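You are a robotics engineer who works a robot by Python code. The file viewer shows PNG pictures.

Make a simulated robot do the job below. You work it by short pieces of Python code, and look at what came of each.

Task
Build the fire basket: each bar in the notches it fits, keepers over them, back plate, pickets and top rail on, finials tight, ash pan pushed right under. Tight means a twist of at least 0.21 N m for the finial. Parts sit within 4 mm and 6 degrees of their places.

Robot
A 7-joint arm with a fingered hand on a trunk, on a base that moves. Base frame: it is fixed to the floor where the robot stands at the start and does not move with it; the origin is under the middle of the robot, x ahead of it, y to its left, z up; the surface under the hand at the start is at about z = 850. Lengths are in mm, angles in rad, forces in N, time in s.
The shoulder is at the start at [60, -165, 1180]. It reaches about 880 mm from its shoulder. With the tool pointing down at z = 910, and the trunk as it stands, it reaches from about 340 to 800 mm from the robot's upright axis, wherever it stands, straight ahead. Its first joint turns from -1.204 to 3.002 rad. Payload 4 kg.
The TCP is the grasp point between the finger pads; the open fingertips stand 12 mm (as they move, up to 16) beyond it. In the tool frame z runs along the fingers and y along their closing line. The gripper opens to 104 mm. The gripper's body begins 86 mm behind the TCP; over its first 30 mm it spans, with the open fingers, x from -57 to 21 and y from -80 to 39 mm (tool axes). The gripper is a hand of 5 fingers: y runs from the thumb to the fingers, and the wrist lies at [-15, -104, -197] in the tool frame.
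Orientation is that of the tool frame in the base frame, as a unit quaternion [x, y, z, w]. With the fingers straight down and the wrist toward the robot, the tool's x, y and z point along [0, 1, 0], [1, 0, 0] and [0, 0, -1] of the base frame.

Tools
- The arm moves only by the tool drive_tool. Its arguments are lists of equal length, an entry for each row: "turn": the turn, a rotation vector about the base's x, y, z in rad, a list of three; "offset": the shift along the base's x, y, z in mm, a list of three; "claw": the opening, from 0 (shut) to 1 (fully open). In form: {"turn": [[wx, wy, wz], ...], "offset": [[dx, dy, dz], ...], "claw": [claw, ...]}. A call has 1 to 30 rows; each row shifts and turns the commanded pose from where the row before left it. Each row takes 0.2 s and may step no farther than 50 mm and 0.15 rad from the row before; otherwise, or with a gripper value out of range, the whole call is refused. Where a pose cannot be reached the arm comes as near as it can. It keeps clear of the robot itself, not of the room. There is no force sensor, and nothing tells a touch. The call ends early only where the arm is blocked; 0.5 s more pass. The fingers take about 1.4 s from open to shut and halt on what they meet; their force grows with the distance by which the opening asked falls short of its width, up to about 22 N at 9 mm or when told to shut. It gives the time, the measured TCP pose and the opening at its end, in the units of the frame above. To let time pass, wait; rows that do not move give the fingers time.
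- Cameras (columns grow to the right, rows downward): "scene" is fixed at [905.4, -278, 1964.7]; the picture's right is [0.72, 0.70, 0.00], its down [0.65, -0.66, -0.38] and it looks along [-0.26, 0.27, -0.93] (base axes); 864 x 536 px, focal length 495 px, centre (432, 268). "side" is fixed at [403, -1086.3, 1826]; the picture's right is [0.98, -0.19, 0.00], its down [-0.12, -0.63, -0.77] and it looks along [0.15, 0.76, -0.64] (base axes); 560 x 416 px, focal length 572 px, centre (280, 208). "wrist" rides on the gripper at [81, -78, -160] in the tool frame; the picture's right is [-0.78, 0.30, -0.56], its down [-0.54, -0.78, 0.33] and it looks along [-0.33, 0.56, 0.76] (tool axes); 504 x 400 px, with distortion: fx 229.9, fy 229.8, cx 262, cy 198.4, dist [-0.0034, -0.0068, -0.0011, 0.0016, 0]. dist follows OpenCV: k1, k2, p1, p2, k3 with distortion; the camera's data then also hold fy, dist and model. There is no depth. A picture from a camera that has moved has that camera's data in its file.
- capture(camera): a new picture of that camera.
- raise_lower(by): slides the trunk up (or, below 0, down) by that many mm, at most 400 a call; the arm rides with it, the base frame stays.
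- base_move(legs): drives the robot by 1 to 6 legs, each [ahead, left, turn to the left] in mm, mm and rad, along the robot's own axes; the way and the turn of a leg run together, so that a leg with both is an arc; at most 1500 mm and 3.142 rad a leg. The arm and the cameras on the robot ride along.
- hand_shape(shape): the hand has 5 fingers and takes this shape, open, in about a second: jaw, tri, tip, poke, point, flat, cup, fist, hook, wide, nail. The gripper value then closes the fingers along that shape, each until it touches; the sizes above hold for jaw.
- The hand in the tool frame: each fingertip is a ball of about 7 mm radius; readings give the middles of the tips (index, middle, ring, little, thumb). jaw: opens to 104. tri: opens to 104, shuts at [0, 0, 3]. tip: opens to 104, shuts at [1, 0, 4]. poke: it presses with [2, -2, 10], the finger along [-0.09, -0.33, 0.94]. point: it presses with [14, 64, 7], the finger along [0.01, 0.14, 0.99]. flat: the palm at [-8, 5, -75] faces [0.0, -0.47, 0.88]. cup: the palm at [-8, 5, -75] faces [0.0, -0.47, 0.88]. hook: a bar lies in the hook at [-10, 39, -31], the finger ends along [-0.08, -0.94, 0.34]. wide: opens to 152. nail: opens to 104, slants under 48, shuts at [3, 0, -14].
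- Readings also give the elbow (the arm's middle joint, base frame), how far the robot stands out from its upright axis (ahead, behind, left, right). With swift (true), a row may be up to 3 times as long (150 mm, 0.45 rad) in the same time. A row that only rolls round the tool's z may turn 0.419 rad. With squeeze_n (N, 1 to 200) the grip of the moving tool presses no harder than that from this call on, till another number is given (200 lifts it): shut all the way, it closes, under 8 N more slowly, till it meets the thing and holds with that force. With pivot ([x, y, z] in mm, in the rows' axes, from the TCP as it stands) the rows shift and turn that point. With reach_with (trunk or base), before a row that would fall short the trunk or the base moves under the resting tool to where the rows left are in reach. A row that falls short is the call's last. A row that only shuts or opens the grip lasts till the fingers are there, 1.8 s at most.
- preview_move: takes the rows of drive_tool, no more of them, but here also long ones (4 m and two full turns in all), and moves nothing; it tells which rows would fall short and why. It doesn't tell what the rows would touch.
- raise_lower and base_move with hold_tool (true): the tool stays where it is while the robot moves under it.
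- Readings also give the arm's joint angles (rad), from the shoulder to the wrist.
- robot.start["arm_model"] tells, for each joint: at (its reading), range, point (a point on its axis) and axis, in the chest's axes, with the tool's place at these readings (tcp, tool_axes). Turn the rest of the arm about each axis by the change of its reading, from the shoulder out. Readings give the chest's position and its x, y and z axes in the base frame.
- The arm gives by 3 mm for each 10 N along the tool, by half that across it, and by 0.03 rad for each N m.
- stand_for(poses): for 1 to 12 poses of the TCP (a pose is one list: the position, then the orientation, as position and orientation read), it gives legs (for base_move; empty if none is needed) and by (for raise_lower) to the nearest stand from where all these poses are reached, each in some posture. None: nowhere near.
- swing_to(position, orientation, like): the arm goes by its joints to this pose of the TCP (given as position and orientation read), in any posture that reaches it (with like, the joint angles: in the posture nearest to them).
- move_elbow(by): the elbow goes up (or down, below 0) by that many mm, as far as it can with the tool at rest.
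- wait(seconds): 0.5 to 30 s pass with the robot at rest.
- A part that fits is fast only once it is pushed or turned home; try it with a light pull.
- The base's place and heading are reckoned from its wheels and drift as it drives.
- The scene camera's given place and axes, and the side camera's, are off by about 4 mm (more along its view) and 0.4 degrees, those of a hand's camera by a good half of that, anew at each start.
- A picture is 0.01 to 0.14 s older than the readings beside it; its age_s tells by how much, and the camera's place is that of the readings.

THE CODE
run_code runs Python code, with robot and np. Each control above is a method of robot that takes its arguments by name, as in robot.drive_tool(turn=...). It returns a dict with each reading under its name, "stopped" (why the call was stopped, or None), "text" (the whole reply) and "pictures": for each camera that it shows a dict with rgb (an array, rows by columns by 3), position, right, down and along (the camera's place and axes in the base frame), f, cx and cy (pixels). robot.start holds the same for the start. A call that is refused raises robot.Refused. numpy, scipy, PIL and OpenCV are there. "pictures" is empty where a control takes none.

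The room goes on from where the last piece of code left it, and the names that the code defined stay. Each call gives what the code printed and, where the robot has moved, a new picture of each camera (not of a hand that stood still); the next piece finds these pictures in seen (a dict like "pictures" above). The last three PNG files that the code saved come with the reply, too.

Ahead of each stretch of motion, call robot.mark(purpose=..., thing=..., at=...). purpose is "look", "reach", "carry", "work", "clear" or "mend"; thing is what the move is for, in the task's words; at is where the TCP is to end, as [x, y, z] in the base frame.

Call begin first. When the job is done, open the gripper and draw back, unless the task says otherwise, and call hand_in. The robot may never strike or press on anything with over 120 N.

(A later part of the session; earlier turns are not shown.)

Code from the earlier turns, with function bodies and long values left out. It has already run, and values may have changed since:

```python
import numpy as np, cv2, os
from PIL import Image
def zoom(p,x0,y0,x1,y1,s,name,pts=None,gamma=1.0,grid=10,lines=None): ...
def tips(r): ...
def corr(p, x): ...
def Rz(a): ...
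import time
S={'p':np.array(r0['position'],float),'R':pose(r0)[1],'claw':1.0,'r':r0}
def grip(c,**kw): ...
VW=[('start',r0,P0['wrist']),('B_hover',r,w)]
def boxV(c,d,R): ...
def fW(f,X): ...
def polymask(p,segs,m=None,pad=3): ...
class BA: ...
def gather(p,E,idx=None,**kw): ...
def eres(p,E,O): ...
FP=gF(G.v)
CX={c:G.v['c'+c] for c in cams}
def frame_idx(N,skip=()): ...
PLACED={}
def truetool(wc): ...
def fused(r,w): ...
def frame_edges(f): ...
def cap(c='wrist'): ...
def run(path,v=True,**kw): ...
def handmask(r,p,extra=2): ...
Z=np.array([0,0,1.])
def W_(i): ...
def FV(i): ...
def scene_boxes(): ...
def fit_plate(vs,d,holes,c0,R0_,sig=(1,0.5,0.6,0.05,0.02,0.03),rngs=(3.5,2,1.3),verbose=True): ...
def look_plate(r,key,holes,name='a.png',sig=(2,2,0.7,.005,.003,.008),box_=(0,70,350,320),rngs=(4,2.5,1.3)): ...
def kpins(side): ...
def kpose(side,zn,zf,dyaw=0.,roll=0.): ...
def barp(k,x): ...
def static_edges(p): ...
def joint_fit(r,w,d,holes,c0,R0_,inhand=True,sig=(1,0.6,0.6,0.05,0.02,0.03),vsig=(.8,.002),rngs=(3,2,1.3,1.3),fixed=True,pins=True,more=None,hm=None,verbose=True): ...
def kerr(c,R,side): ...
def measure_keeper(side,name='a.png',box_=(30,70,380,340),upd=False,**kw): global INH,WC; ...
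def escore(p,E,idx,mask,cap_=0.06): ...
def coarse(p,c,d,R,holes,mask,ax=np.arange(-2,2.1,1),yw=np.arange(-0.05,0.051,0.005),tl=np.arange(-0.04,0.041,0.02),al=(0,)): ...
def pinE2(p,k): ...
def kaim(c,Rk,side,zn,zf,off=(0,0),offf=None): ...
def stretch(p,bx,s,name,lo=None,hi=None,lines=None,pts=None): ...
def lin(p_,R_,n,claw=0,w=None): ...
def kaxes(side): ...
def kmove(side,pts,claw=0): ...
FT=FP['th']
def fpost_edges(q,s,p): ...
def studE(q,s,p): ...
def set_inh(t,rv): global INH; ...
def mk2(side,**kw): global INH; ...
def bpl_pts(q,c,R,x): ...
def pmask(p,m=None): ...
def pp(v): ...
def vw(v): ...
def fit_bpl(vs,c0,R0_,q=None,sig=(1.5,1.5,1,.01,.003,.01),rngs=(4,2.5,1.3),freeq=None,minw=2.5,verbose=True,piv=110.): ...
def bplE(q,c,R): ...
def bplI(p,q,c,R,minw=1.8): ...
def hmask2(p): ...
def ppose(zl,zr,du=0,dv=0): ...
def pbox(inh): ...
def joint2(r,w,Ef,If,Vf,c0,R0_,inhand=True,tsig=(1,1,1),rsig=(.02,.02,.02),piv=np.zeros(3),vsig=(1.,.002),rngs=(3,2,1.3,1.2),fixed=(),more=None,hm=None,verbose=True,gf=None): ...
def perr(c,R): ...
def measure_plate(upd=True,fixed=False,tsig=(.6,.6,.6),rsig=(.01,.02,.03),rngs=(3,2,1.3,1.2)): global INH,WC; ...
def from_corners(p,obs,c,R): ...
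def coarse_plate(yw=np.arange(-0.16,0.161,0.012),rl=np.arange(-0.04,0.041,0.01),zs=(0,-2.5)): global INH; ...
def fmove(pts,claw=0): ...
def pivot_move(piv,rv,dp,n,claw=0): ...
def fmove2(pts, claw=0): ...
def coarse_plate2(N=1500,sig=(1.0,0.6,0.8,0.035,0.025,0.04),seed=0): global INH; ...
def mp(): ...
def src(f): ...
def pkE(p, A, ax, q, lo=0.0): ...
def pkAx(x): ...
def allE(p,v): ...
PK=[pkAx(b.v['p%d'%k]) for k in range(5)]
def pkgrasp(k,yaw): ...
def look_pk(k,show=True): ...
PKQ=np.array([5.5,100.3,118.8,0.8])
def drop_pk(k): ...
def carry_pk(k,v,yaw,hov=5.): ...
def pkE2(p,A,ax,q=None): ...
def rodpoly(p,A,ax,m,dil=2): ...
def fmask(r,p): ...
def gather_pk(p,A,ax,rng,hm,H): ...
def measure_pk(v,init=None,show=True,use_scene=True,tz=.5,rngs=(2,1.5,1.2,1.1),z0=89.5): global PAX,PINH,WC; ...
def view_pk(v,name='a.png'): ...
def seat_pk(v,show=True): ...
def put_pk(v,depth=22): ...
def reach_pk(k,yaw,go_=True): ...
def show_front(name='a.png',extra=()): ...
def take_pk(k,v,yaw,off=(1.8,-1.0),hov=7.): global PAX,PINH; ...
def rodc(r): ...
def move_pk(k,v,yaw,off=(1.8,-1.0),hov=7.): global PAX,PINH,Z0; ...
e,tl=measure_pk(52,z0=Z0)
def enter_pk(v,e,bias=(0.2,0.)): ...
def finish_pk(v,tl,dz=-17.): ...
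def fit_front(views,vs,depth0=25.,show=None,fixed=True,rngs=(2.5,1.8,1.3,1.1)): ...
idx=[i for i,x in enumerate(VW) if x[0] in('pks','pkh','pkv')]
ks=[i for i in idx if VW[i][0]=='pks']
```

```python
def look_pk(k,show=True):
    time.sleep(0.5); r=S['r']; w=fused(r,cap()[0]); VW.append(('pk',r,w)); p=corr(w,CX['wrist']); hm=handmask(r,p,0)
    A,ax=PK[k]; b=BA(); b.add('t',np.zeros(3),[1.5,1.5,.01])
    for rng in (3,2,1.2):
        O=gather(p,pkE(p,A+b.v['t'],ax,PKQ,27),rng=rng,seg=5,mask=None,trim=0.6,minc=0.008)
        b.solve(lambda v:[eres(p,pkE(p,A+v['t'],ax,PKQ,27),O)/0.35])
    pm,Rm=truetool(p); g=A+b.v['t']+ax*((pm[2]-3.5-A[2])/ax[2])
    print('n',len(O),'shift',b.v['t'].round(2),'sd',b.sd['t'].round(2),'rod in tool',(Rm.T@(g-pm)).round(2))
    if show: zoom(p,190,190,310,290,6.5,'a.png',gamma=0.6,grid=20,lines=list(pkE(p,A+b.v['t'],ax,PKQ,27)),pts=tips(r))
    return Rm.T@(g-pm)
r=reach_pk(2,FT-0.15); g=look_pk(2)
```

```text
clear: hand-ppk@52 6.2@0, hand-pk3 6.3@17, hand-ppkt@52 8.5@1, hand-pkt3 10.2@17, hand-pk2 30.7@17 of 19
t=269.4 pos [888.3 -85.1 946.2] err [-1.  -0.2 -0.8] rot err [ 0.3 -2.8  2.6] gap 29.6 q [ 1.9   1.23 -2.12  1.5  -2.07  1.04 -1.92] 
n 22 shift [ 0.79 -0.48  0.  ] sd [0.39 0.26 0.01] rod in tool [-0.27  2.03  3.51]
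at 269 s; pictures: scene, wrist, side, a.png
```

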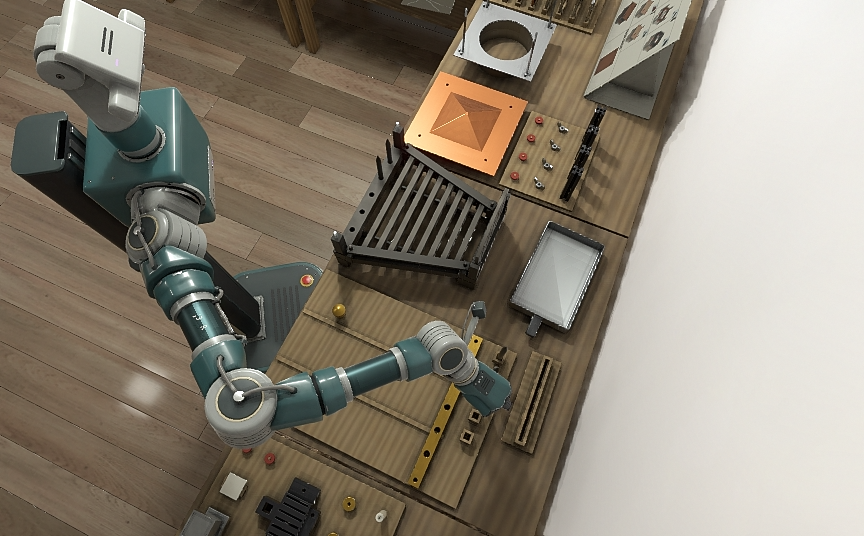

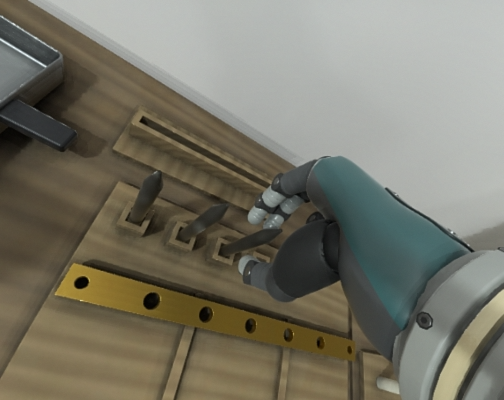

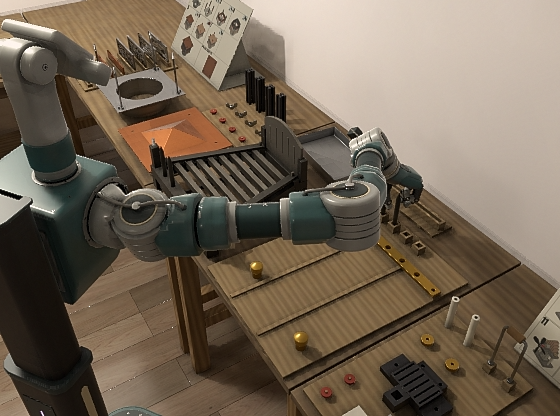

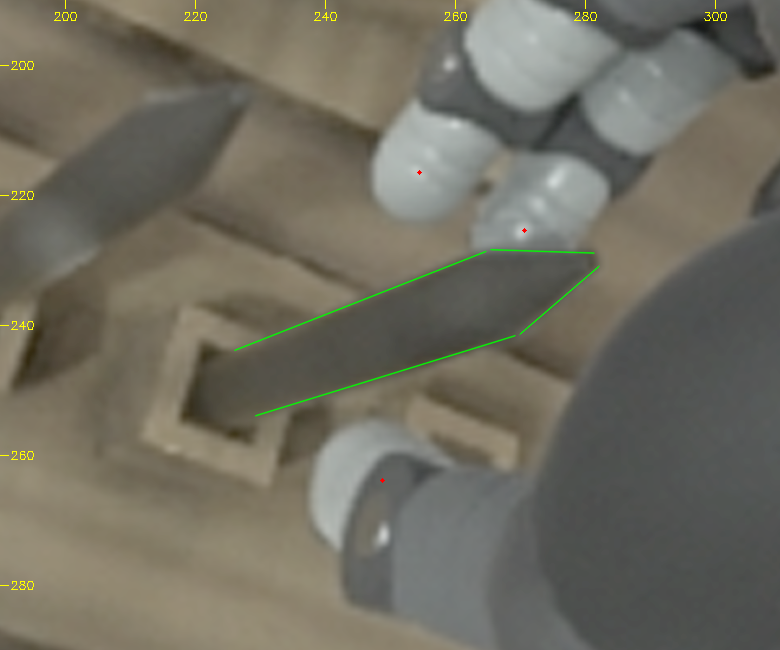

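```python
def grab_pk():
    r=grip(0,squeeze_n=8); f=np.array(r['fingertips'])[[0,1,4],:2]; c=rodc(r); d=np.linalg.norm(f-c,axis=1); print(f.tolist(),r['finger_gap'],'rod',c.round(1),d.round(1))
    if np.abs(c[0])>3.3 or d.min()<9.5 or d.max()>13.2: raise RuntimeError('odd grip')
grab_pk(); move_pk(2,0,FT-0.15,off=(2.4,-1.2))
e,tl=measure_pk(0,z0=Z0)
```

```text
t=271.1 pos [888.4 -85.  946.4] err [-0.9 -0.1 -0.6] rot err [ 0.3 -2.8  2.6] gap 3.6 q [ 1.9   1.23 -2.12  1.5  -2.07  1.04 -1.92] 
[[9.8, 7.9], [-9.4, 6.2], [0.4, -11.0]] 3.6 rod [0.8 0.2] [11.9 11.8 11.2]
clear: held-beam 8.8@20, held-table 10.3@0, held-pk2 22.6@4, held-pkt2 25.3@4, hand-pk2 26.5@0, held-sock4 27.5@0 of 21
t=276.6 pos [ 378.    72.4 1016.7] err [-0.4  0.7  0.5] rot err [ 0.3 -2.8  2.6] gap 1.7 q [ 2.04  0.22 -1.89  2.08 -1.63  1.72 -0.62] 
[[9.8, 7.9, 4.5], [-9.7, 5.0, 4.1], [-25.1, -3.8, -64.4], [-37.5, -4.3, -71.2], [0.4, -11.0, 3.2]] 1.7
n [46, 23, 6, 25] arc 3 rms [0.4, 0.8, 0.4, 0.7] view [-0.29  0.42 -1.1 ] [1.7 2.1 2.1] sc [ 0.24 -0.09]
bottom-hole (u,v,z) [ 0.71 -0.01  8.5 ] lean [ 27. -12.] in hand [ 1.61 -2.61 88.36] g [ 0.9   0.26 88.36] sd [0.24 0.21]
at 277 s; pictures: scene, wrist, side, b.png
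```

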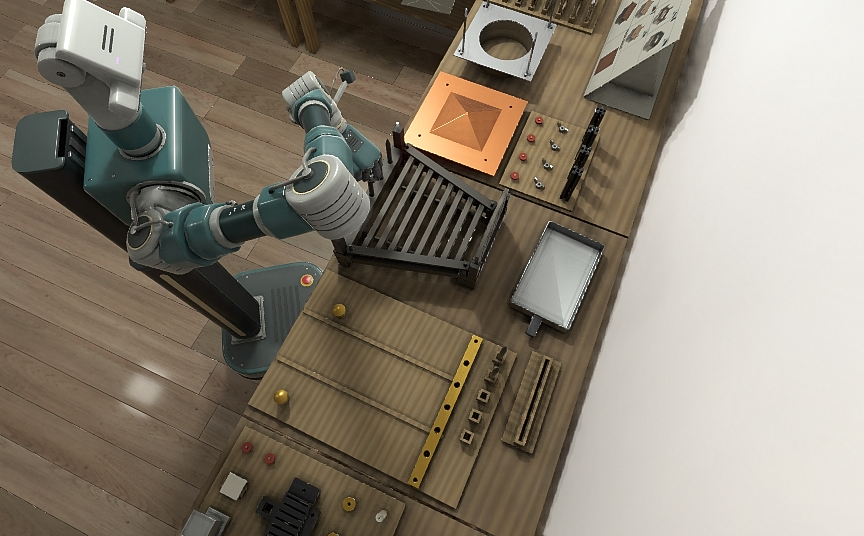

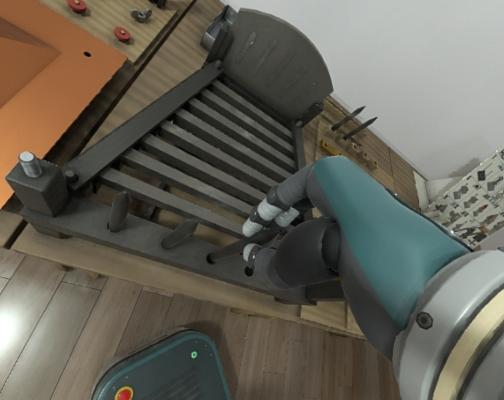

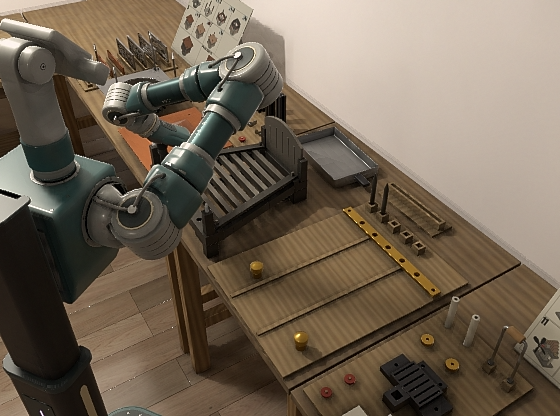

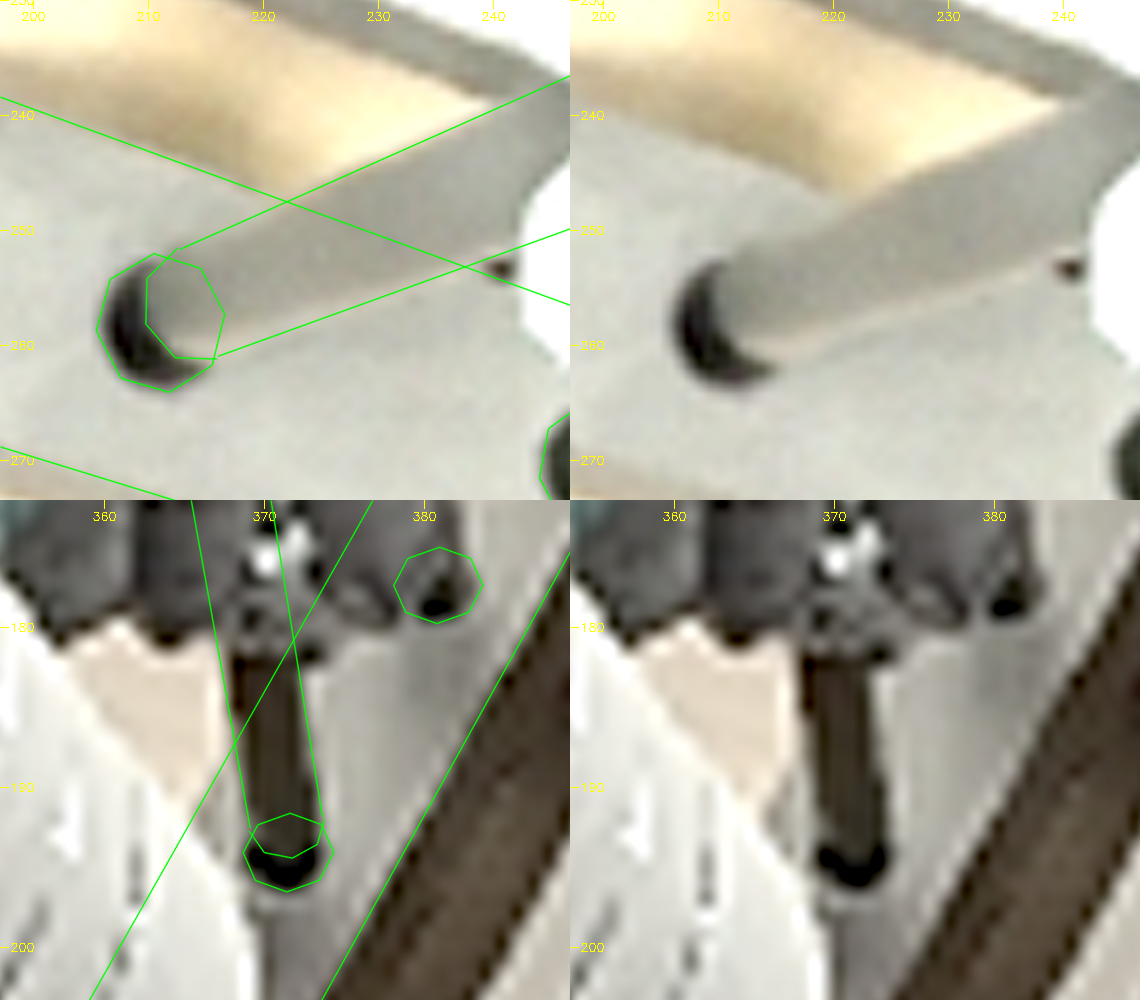

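```python
enter_pk(0,e,bias=(0.1,0))
```

```text
t=277.9 pos [ 377.6   71.7 1002.8] err [-0.2  0.2  0.6] rot err [ 0.3 -2.8  2.6] gap 1.7 q [ 2.01  0.21 -1.91  2.08 -1.66  1.7  -0.59] 
[[9.8, 7.9, 4.5], [-9.7, 5.0, 4.1], [-25.1, -3.8, -64.4], [-37.5, -4.3, -71.2], [0.4, -11.0, 3.2]] 1.7
model bottom [ 0.4  0.1 -6.6]
at 278 s; pictures: scene, wrist, side, a.png
```

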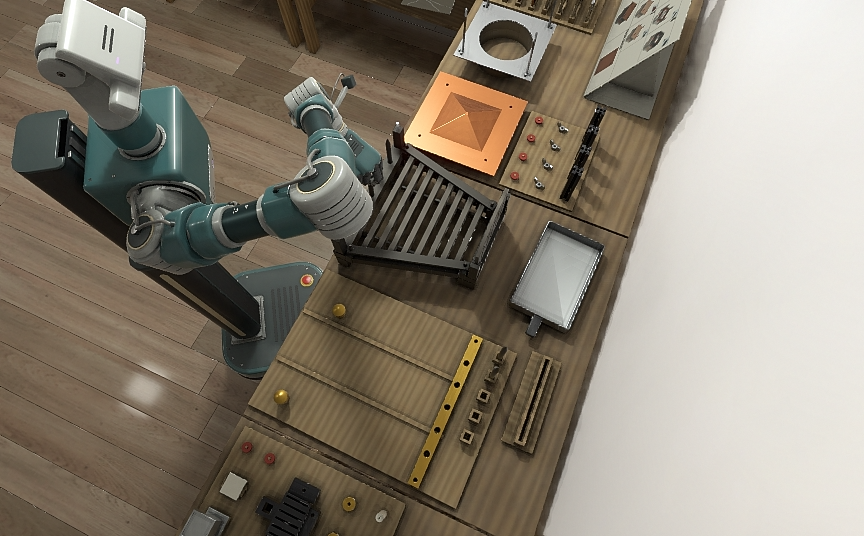

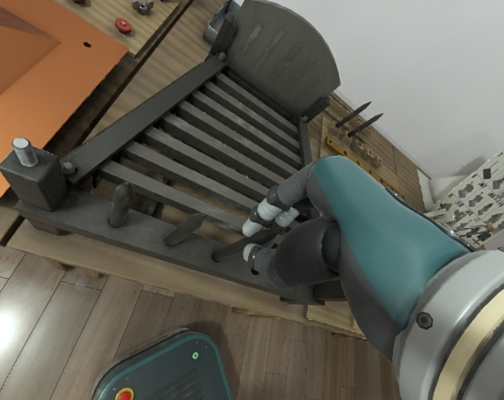

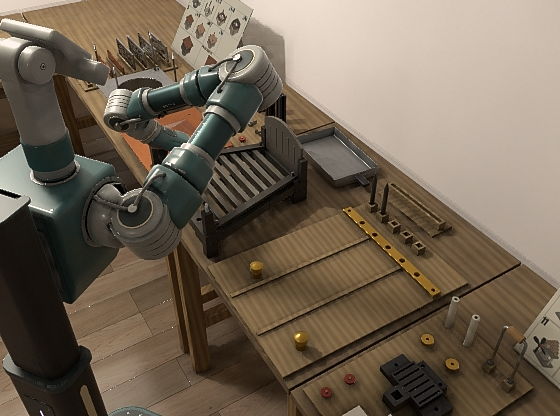

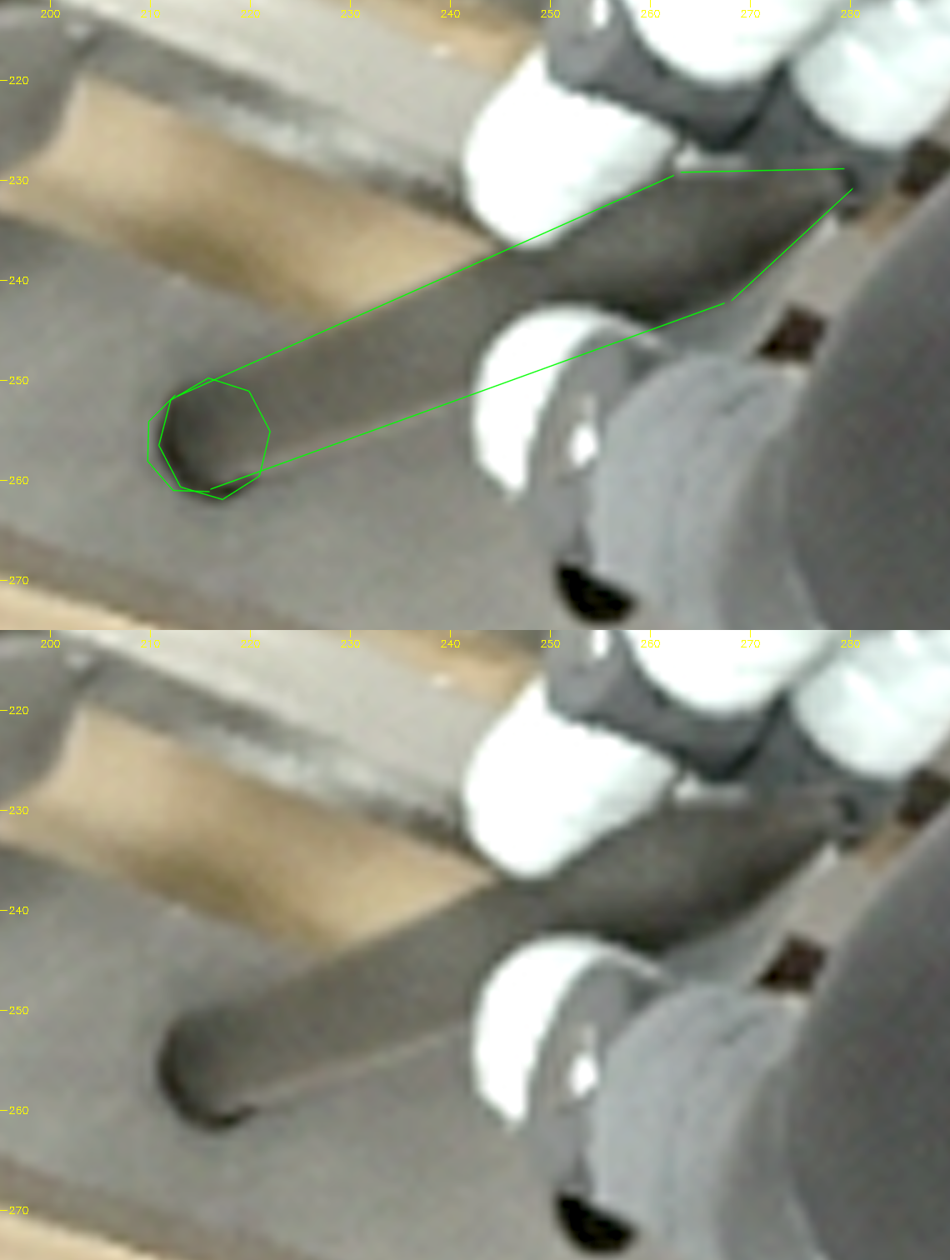

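```python
def finish_pk(v,tl,dz=-17.5):
    d=-tl[:2]*65
    r=fmove([(*(d*0.3),dz*0.3),(*(d*0.7),dz*0.7),(*d,dz)]); print(r['fingertips'],r['finger_gap'])
    robot.mark(purpose='clear',thing='picket',at=(S['p']+Z*60).tolist())
    r=grip(0.26); put_pk(v,23); w=fused(r,cap()[0]); VW.append(('pks',r,w)); zoom(corr(w,CX['wrist']),90,150,320,310,5,'c.png',gamma=0.6,grid=20)
finish_pk(0,tl)
r=reach_pk(1,FT-0.4); g=look_pk(1)
```

```text
t=278.8 pos [375.2  72.6 984.7] err [-0.7  1.   0. ] rot err [ 0.3 -2.8  2.6] gap 1.7 q [ 1.98  0.2  -1.94  2.08 -1.7   1.69 -0.56] 
[[9.8, 7.9, 4.5], [-9.7, 5.0, 4.1], [-25.1, -3.8, -64.4], [-37.5, -4.3, -71.2], [0.4, -11.0, 3.2]] 1.7
t=280.5 pos [376.2  72.3 985.5] err [0.3 0.7 0.8] rot err [ 0.3 -2.8  2.6] gap 25.2 q [ 1.98  0.2  -1.94  2.08 -1.69  1.69 -0.56] 
clear: hand-pk2 6.4@16, hand-ppk@0 6.6@0, hand-ppkt@0 8.7@1, hand-pkt2 9.8@16, hand-pk1 29.4@17 of 18
t=284.9 pos [875.  -39.7 948.3] err [1.3 1.8 1.3] rot err [-2.8  0.1  0.4] gap 25.3 q [ 1.88  1.04 -2.14  1.42 -2.04  1.21 -1.6 ] 
n 22 shift [ 0.86 -0.25  0.  ] sd [0.32 0.35 0.01] rod in tool [-2.46  1.55  3.5 ]
at 285 s; pictures: scene, wrist, side, c.png, a.png
```

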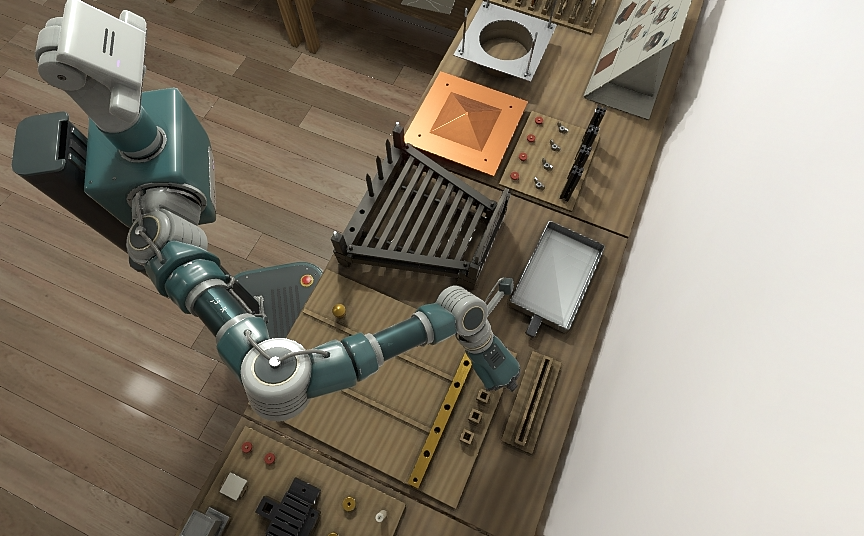

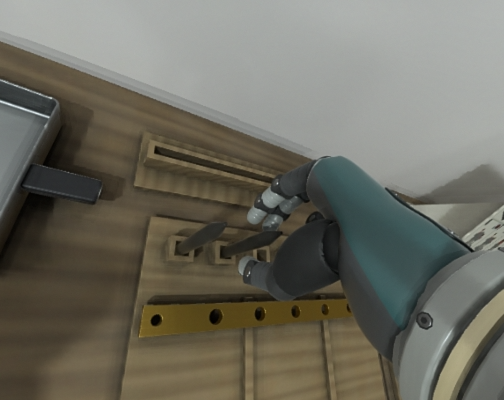

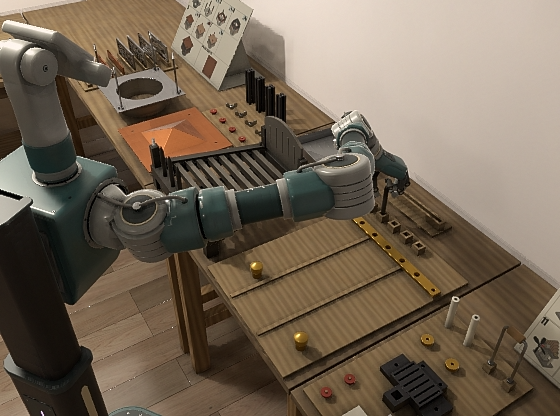

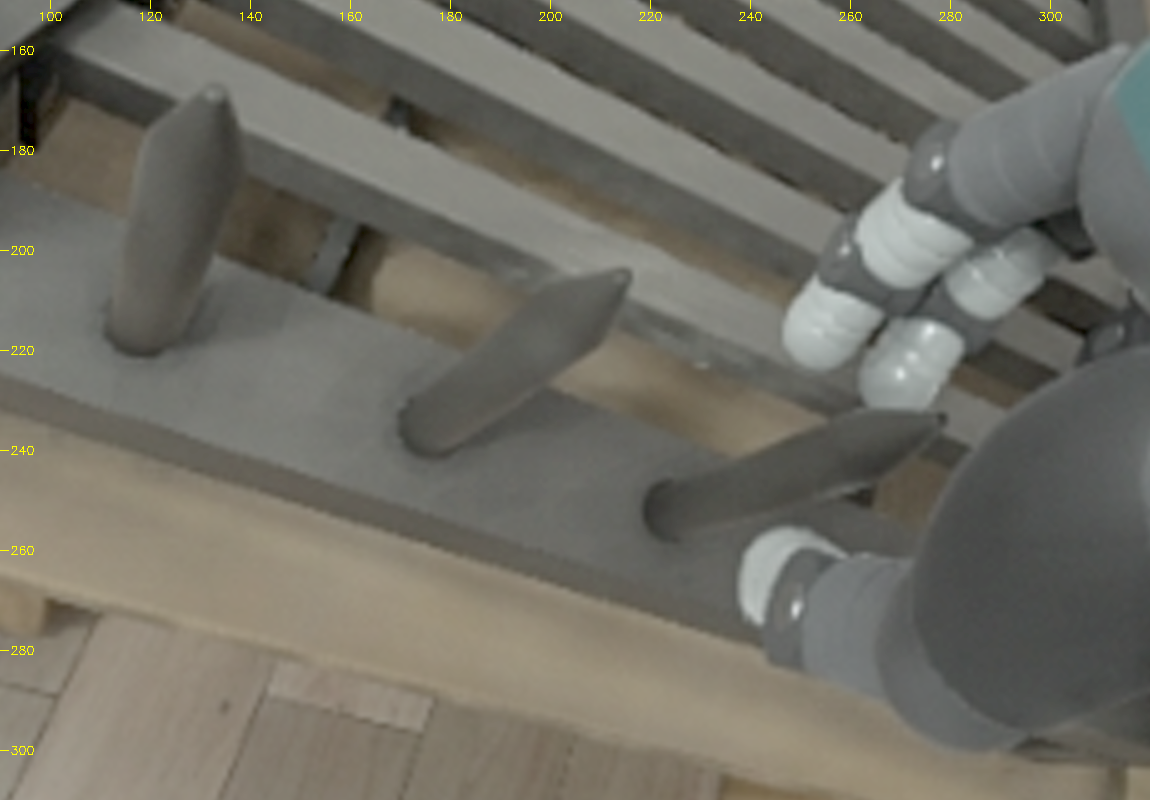

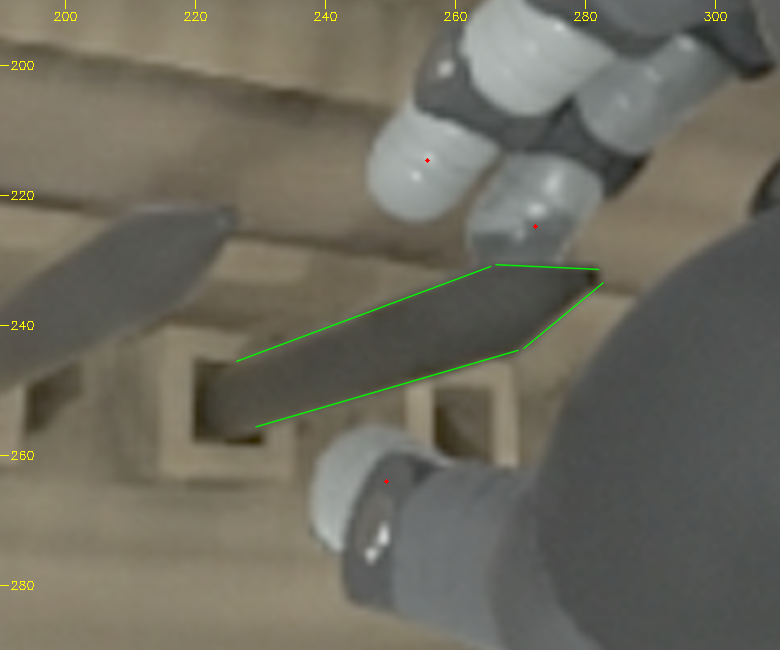

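```python
def grab_pk(dx=0):
    p_=S['p']+S['R'][:,0]*dx
    r=run(([(p_,S['R'],0.2)] if dx else [])+[(p_,S['R'],0)],squeeze_n=8); f=np.array(r['fingertips'])[[0,1,4],:2]; c=rodc(r); d=np.linalg.norm(f-c,axis=1); print(f.tolist(),r['finger_gap'],'rod',c.round(1),d.round(1))
    if np.abs(c[0])>3.3 or d.min()<9.5 or d.max()>13.2: raise RuntimeError('odd grip')
grab_pk(-1.8); move_pk(1,-52,FT-0.4,off=(2.0,-1.3))
e,tl=measure_pk(-52,z0=Z0)
```

```text
t=287.4 pos [874.1 -41.5 948.9] err [0.4 1.8 1.9] rot err [-1.4 -1.4  0.4] gap 2.2 q [ 1.88  1.04 -2.14  1.43 -2.05  1.21 -1.61] 
[[7.6, 6.2], [-8.6, 6.7], [-0.2, -11.0]] 2.2 rod [-0.8 -0.9] [11.  10.9 10.1]
clear: held-table 7.8@0, held-beam 8.8@18, held-sock3 24.1@0, held-pKR 27.5@12, held-sock1 29.8@0, hand-pk1 30.7@0 of 19
t=292.7 pos [ 396.7   24.2 1021.6] err [-0.7  0.1  2.9] rot err [0.  0.  0.4] gap 1.7 q [ 2.15  0.25 -1.98  2.16 -1.45  1.68 -0.39] 
[[7.6, 6.2, 3.9], [-8.6, 6.7, 3.9], [-25.3, -5.0, -66.6], [-37.2, -4.7, -70.5], [-0.2, -11.0, 2.8]] 1.7
n [50, 21, 6, 34] arc 3 rms [1.4, 1.2, 0.1, 0.7] view [-0.25  0.93  0.39] [2.3 1.1 0.3] sc [ 0.17 -0.11]
bottom-hole (u,v,z) [ 1.17 -0.82  7.79] lean [ 20. -10.] in hand [-0.35 -3.25 91.03] g [-0.58 -1.   91.03] sd [0.25 0.21]
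at 293 s; pictures: scene, wrist, side, b.png
```

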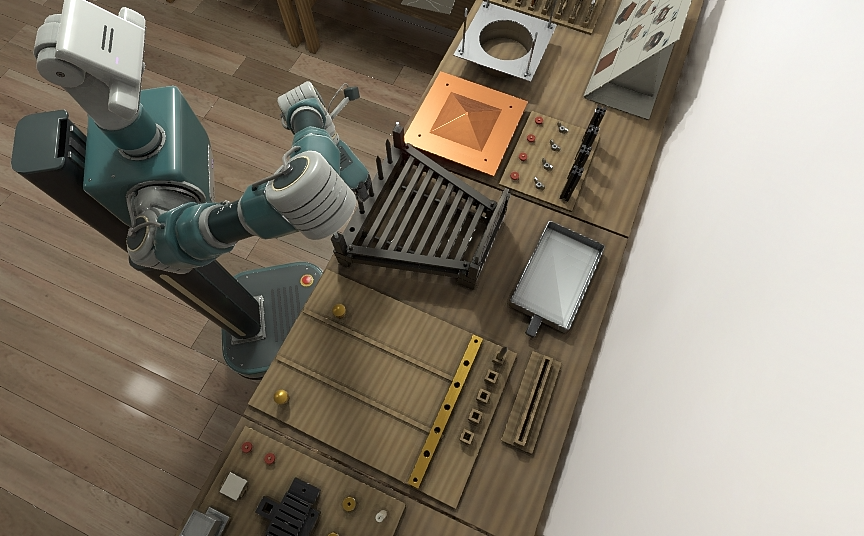

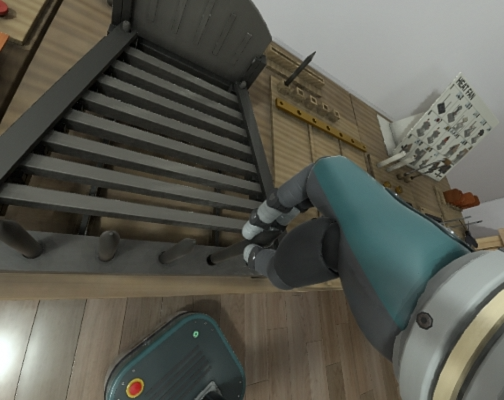

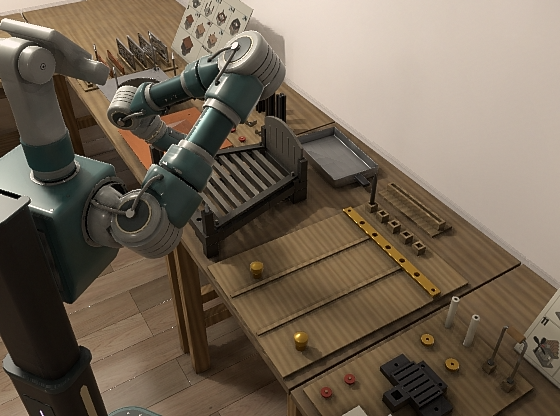

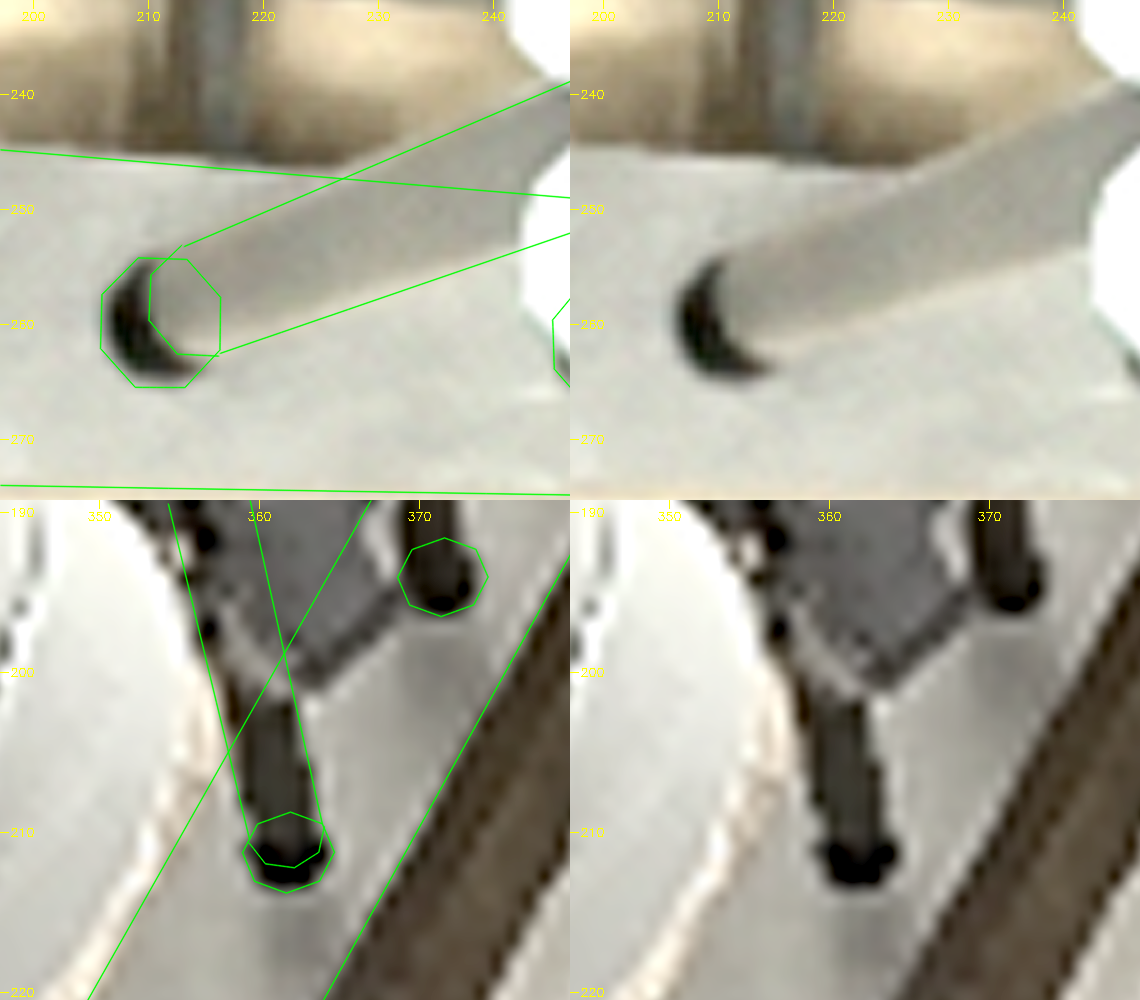

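```python
enter_pk(-52,e,bias=(0.45,-0.2))
```

```text
t=294.1 pos [ 395.8   25.3 1006.1] err [-0.7  0.9  0.7] rot err [-2.8  0.1  0.4] gap 1.7 q [ 2.13  0.24 -2.    2.16 -1.48  1.67 -0.36] 
[[7.6, 6.2, 3.9], [-8.6, 6.7, 3.9], [-25.3, -5.0, -66.6], [-37.2, -4.7, -70.5], [-0.2, -11.0, 2.8]] 1.7
model bottom [-0.8  0.4 -5.6]
at 294 s; pictures: scene, wrist, side, a.png
```

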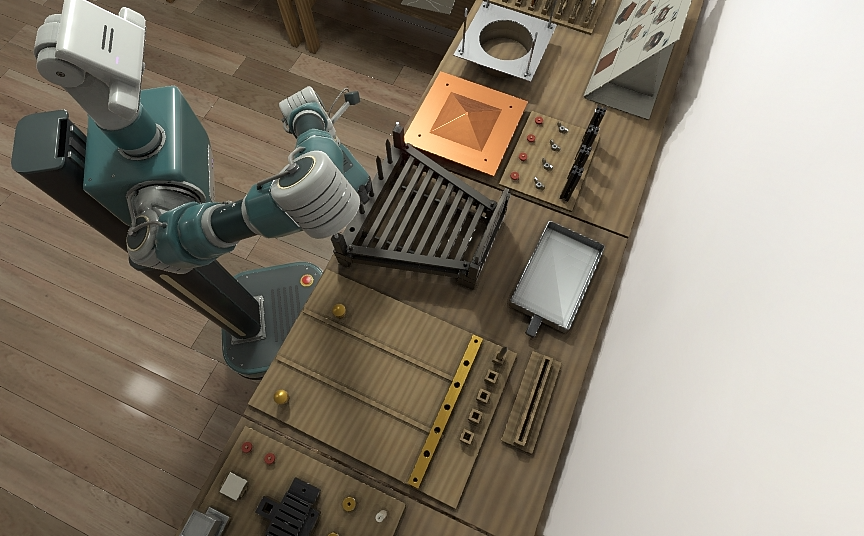

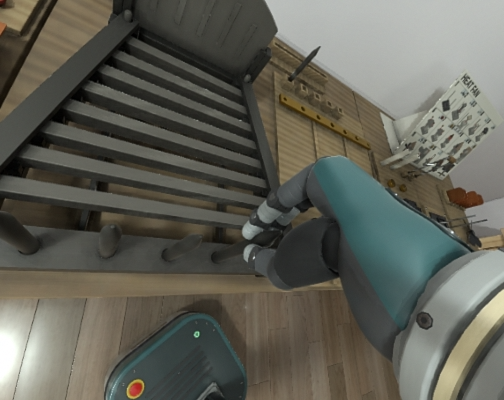

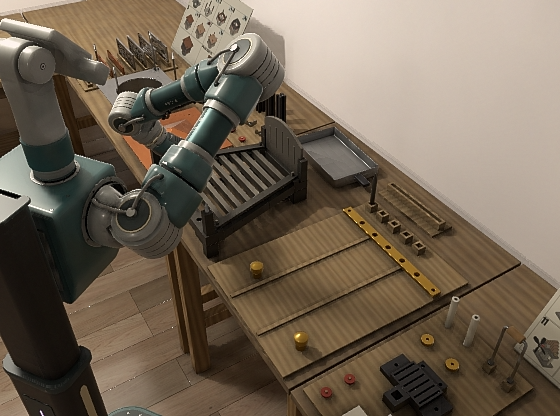

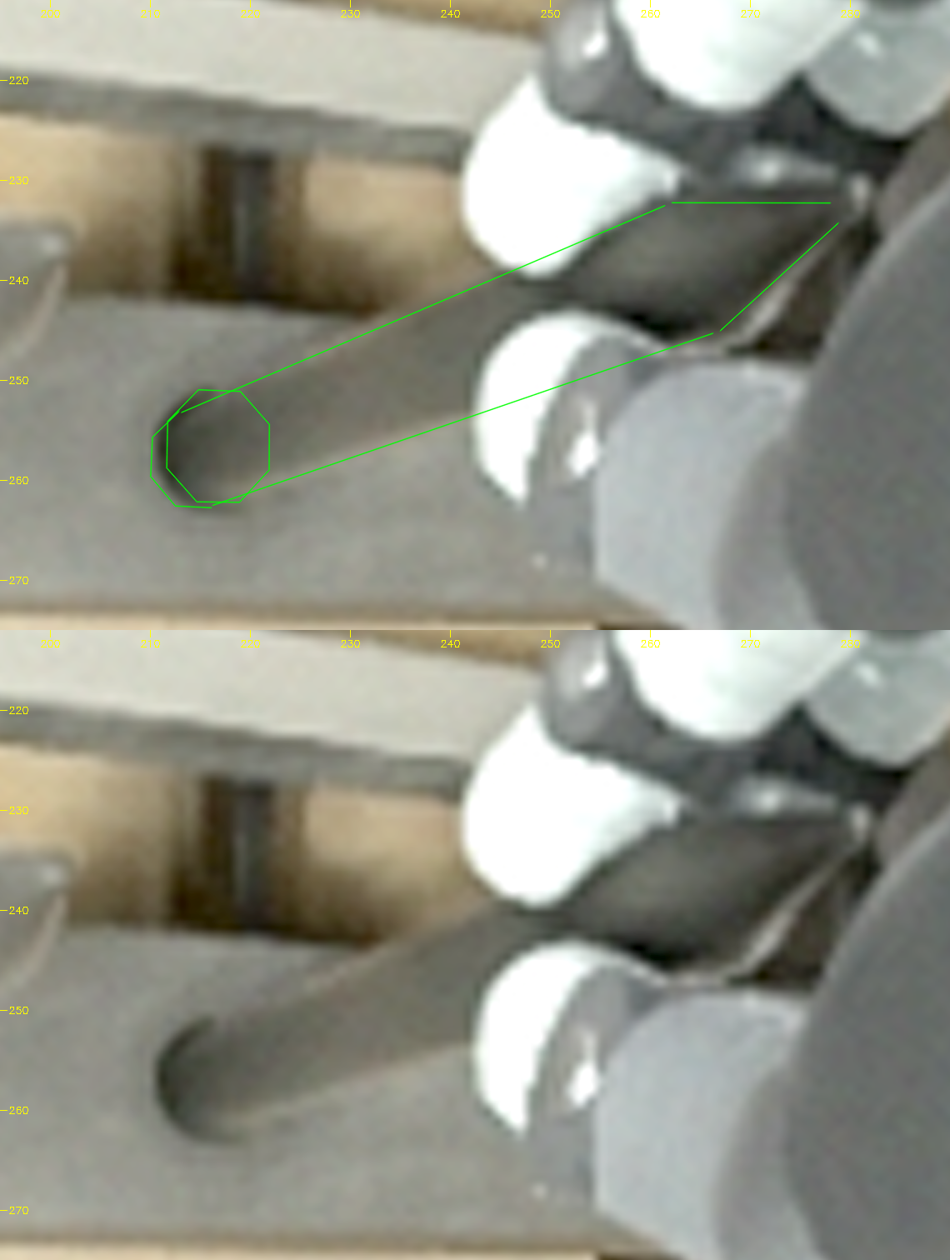

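```python
row=[]
for i in (-2,-1):
    stretch(W_(i),(200,215,295,270),12,'a.png',lo=10,hi=120); row.append(np.array(Image.open('a.png')))
Image.fromarray(np.vstack(row)).save('a.png')
```

```text
at 294 s; pictures: a.png
```

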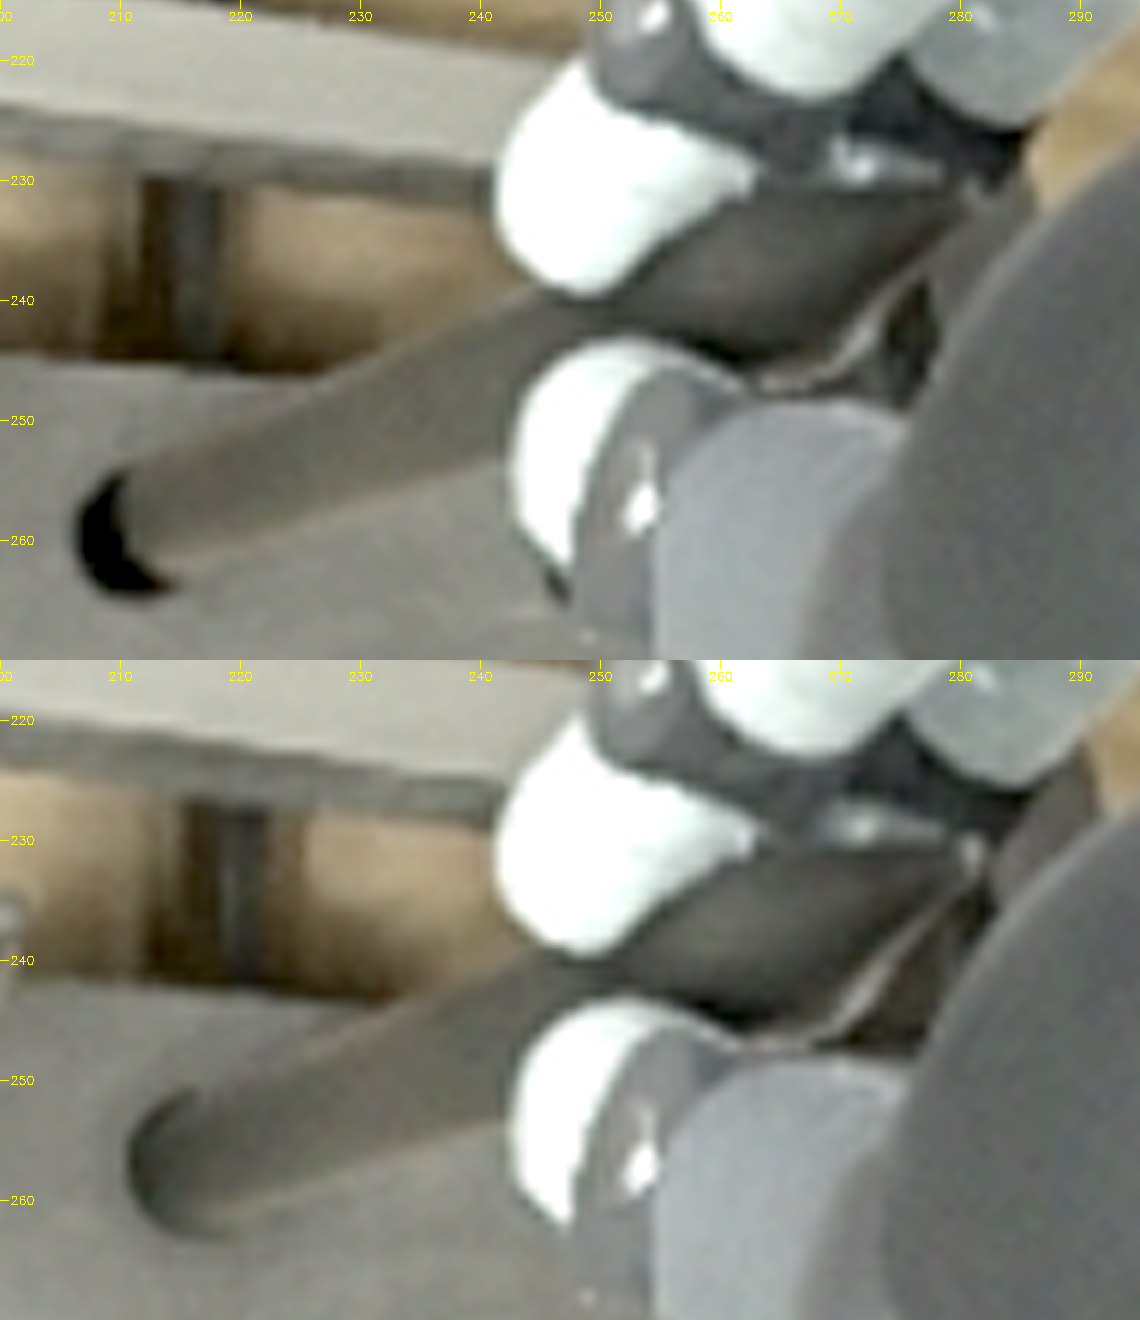

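```python
finish_pk(-52,tl*0.5,dz=-18)
r=reach_pk(0,FT-0.65); g=look_pk(0)
```

```text
t=295.0 pos [395.9  24.5 988.3] err [0.1 0.  0.9] rot err [0.  0.  0.4] gap 1.7 q [ 2.09  0.22 -2.02  2.16 -1.51  1.65 -0.33] 
[[7.6, 6.2, 3.9], [-8.6, 6.7, 3.9], [-25.3, -5.0, -66.6], [-37.2, -4.7, -70.5], [-0.2, -11.0, 2.8]] 1.7
t=296.7 pos [395.8  24.2 988. ] err [ 0.  -0.3  0.6] rot err [1.4 1.4 0.4] gap 25.2 q [ 2.09  0.22 -2.02  2.17 -1.52  1.65 -0.33] 
clear: hand-ppk@-52 3.4@0, hand-ppkt@-52 6.1@1, hand-pk1 6.7@16, hand-pkt1 10.0@15, hand-ppk@0 32.5@0 of 17
t=301.0 pos [860.8   3.8 946. ] err [ 1.6  0.9 -1. ] rot err [ 0.   0.  -2.2] gap 24.6 q [ 1.84  0.83 -2.16  1.27 -1.94  1.34 -1.36] 
n 22 shift [-0.73 -0.51 -0.  ] sd [0.2  0.37 0.01] rod in tool [-1.04 -0.32  3.5 ]
at 301 s; pictures: scene, wrist, side, c.png, a.png
```

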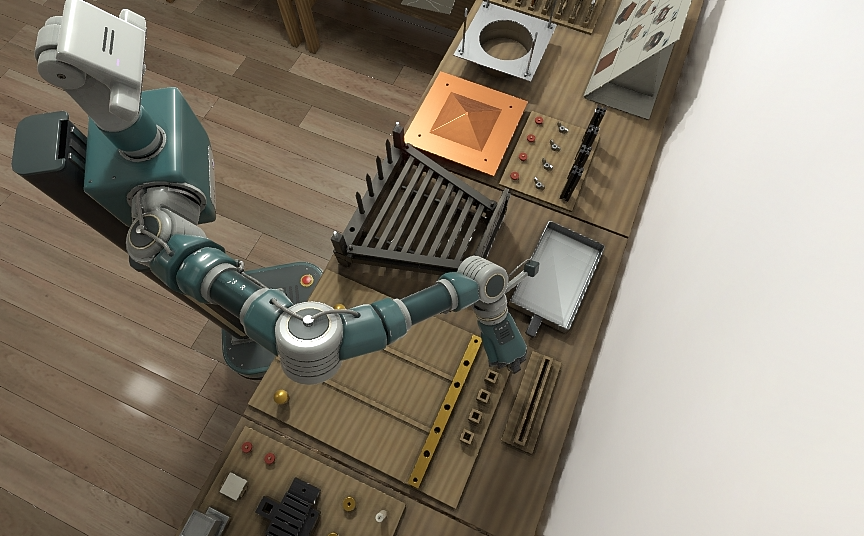

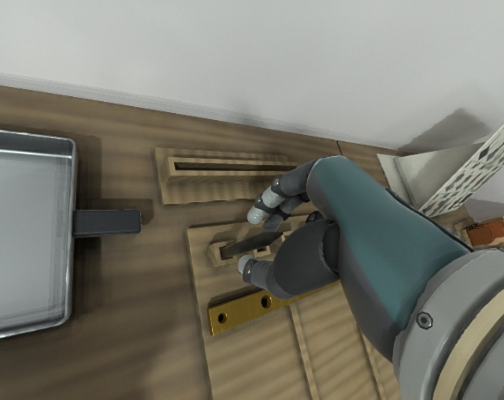

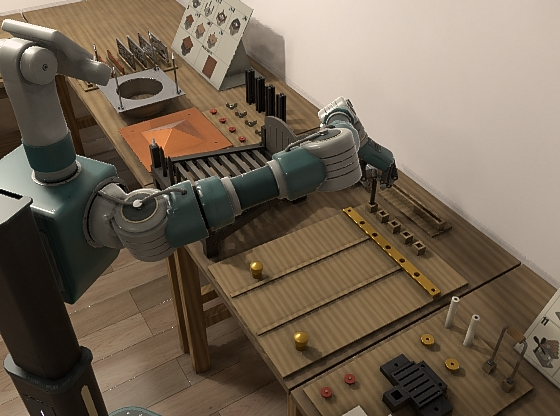

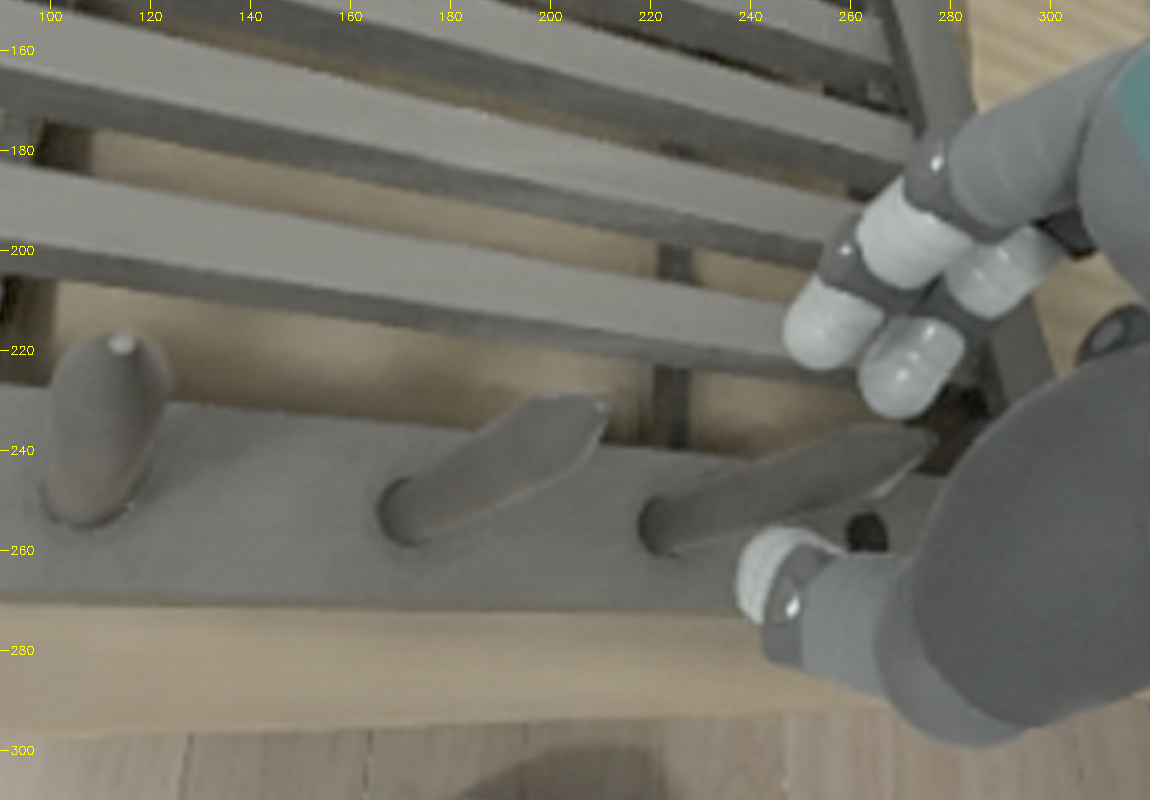

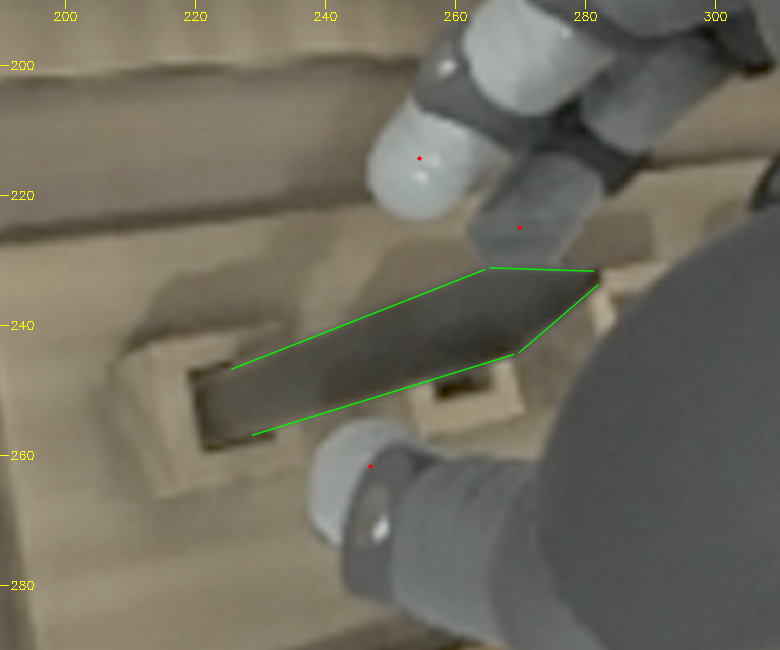

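```python
grab_pk(-1.0); move_pk(0,-104,FT-0.65,off=(1.4,-0.8))
e,tl=measure_pk(-104,z0=Z0)
```

```text
t=302.7 pos [859.9   2.7 945.7] err [ 1.   0.8 -1.3] rot err [ 0.   0.  -2.2] gap 3.8 q [ 1.84  0.84 -2.16  1.27 -1.94  1.35 -1.36] 
[[9.3, 4.3], [-8.9, 9.8], [2.1, -8.9]] 3.8 rod [-1.7  1.1] [11.5 11.3 10.7]
clear: held-beam 8.8@17, held-table 11.0@0, held-sock2 23.7@0, held-postR 30.6@15, hand-studR 30.7@17, held-pKR 30.9@12 of 18
t=307.0 pos [ 414.3  -23.7 1015.5] err [ 0.8 -0.3  0. ] rot err [ 0.   0.  -2.2] gap 2.1 q [ 2.2   0.31 -2.04  2.24 -1.32  1.67 -0.17] 
[[8.8, 5.2, 3.4], [-9.1, 8.9, 4.0], [-25.5, -3.9, -64.9], [-37.8, -6.6, -71.2], [0.0, -9.2, 3.2]] 2.1
n [74, 21, 4, 29] arc 3 rms [0.2, 1.3, 1.1, 0.7] view [ 0.58 -0.4  -0.23] [-0.4  1.   3. ] sc [ 0.19 -0.11]
bottom-hole (u,v,z) [1.16 1.47 7.39] lean [ 25. -32.] in hand [-8.000e-02 -2.260e+00  8.787e+01] g [-0.88  1.13 87.87] sd [0.27 0.23]
at 307 s; pictures: scene, wrist, side, b.png
```

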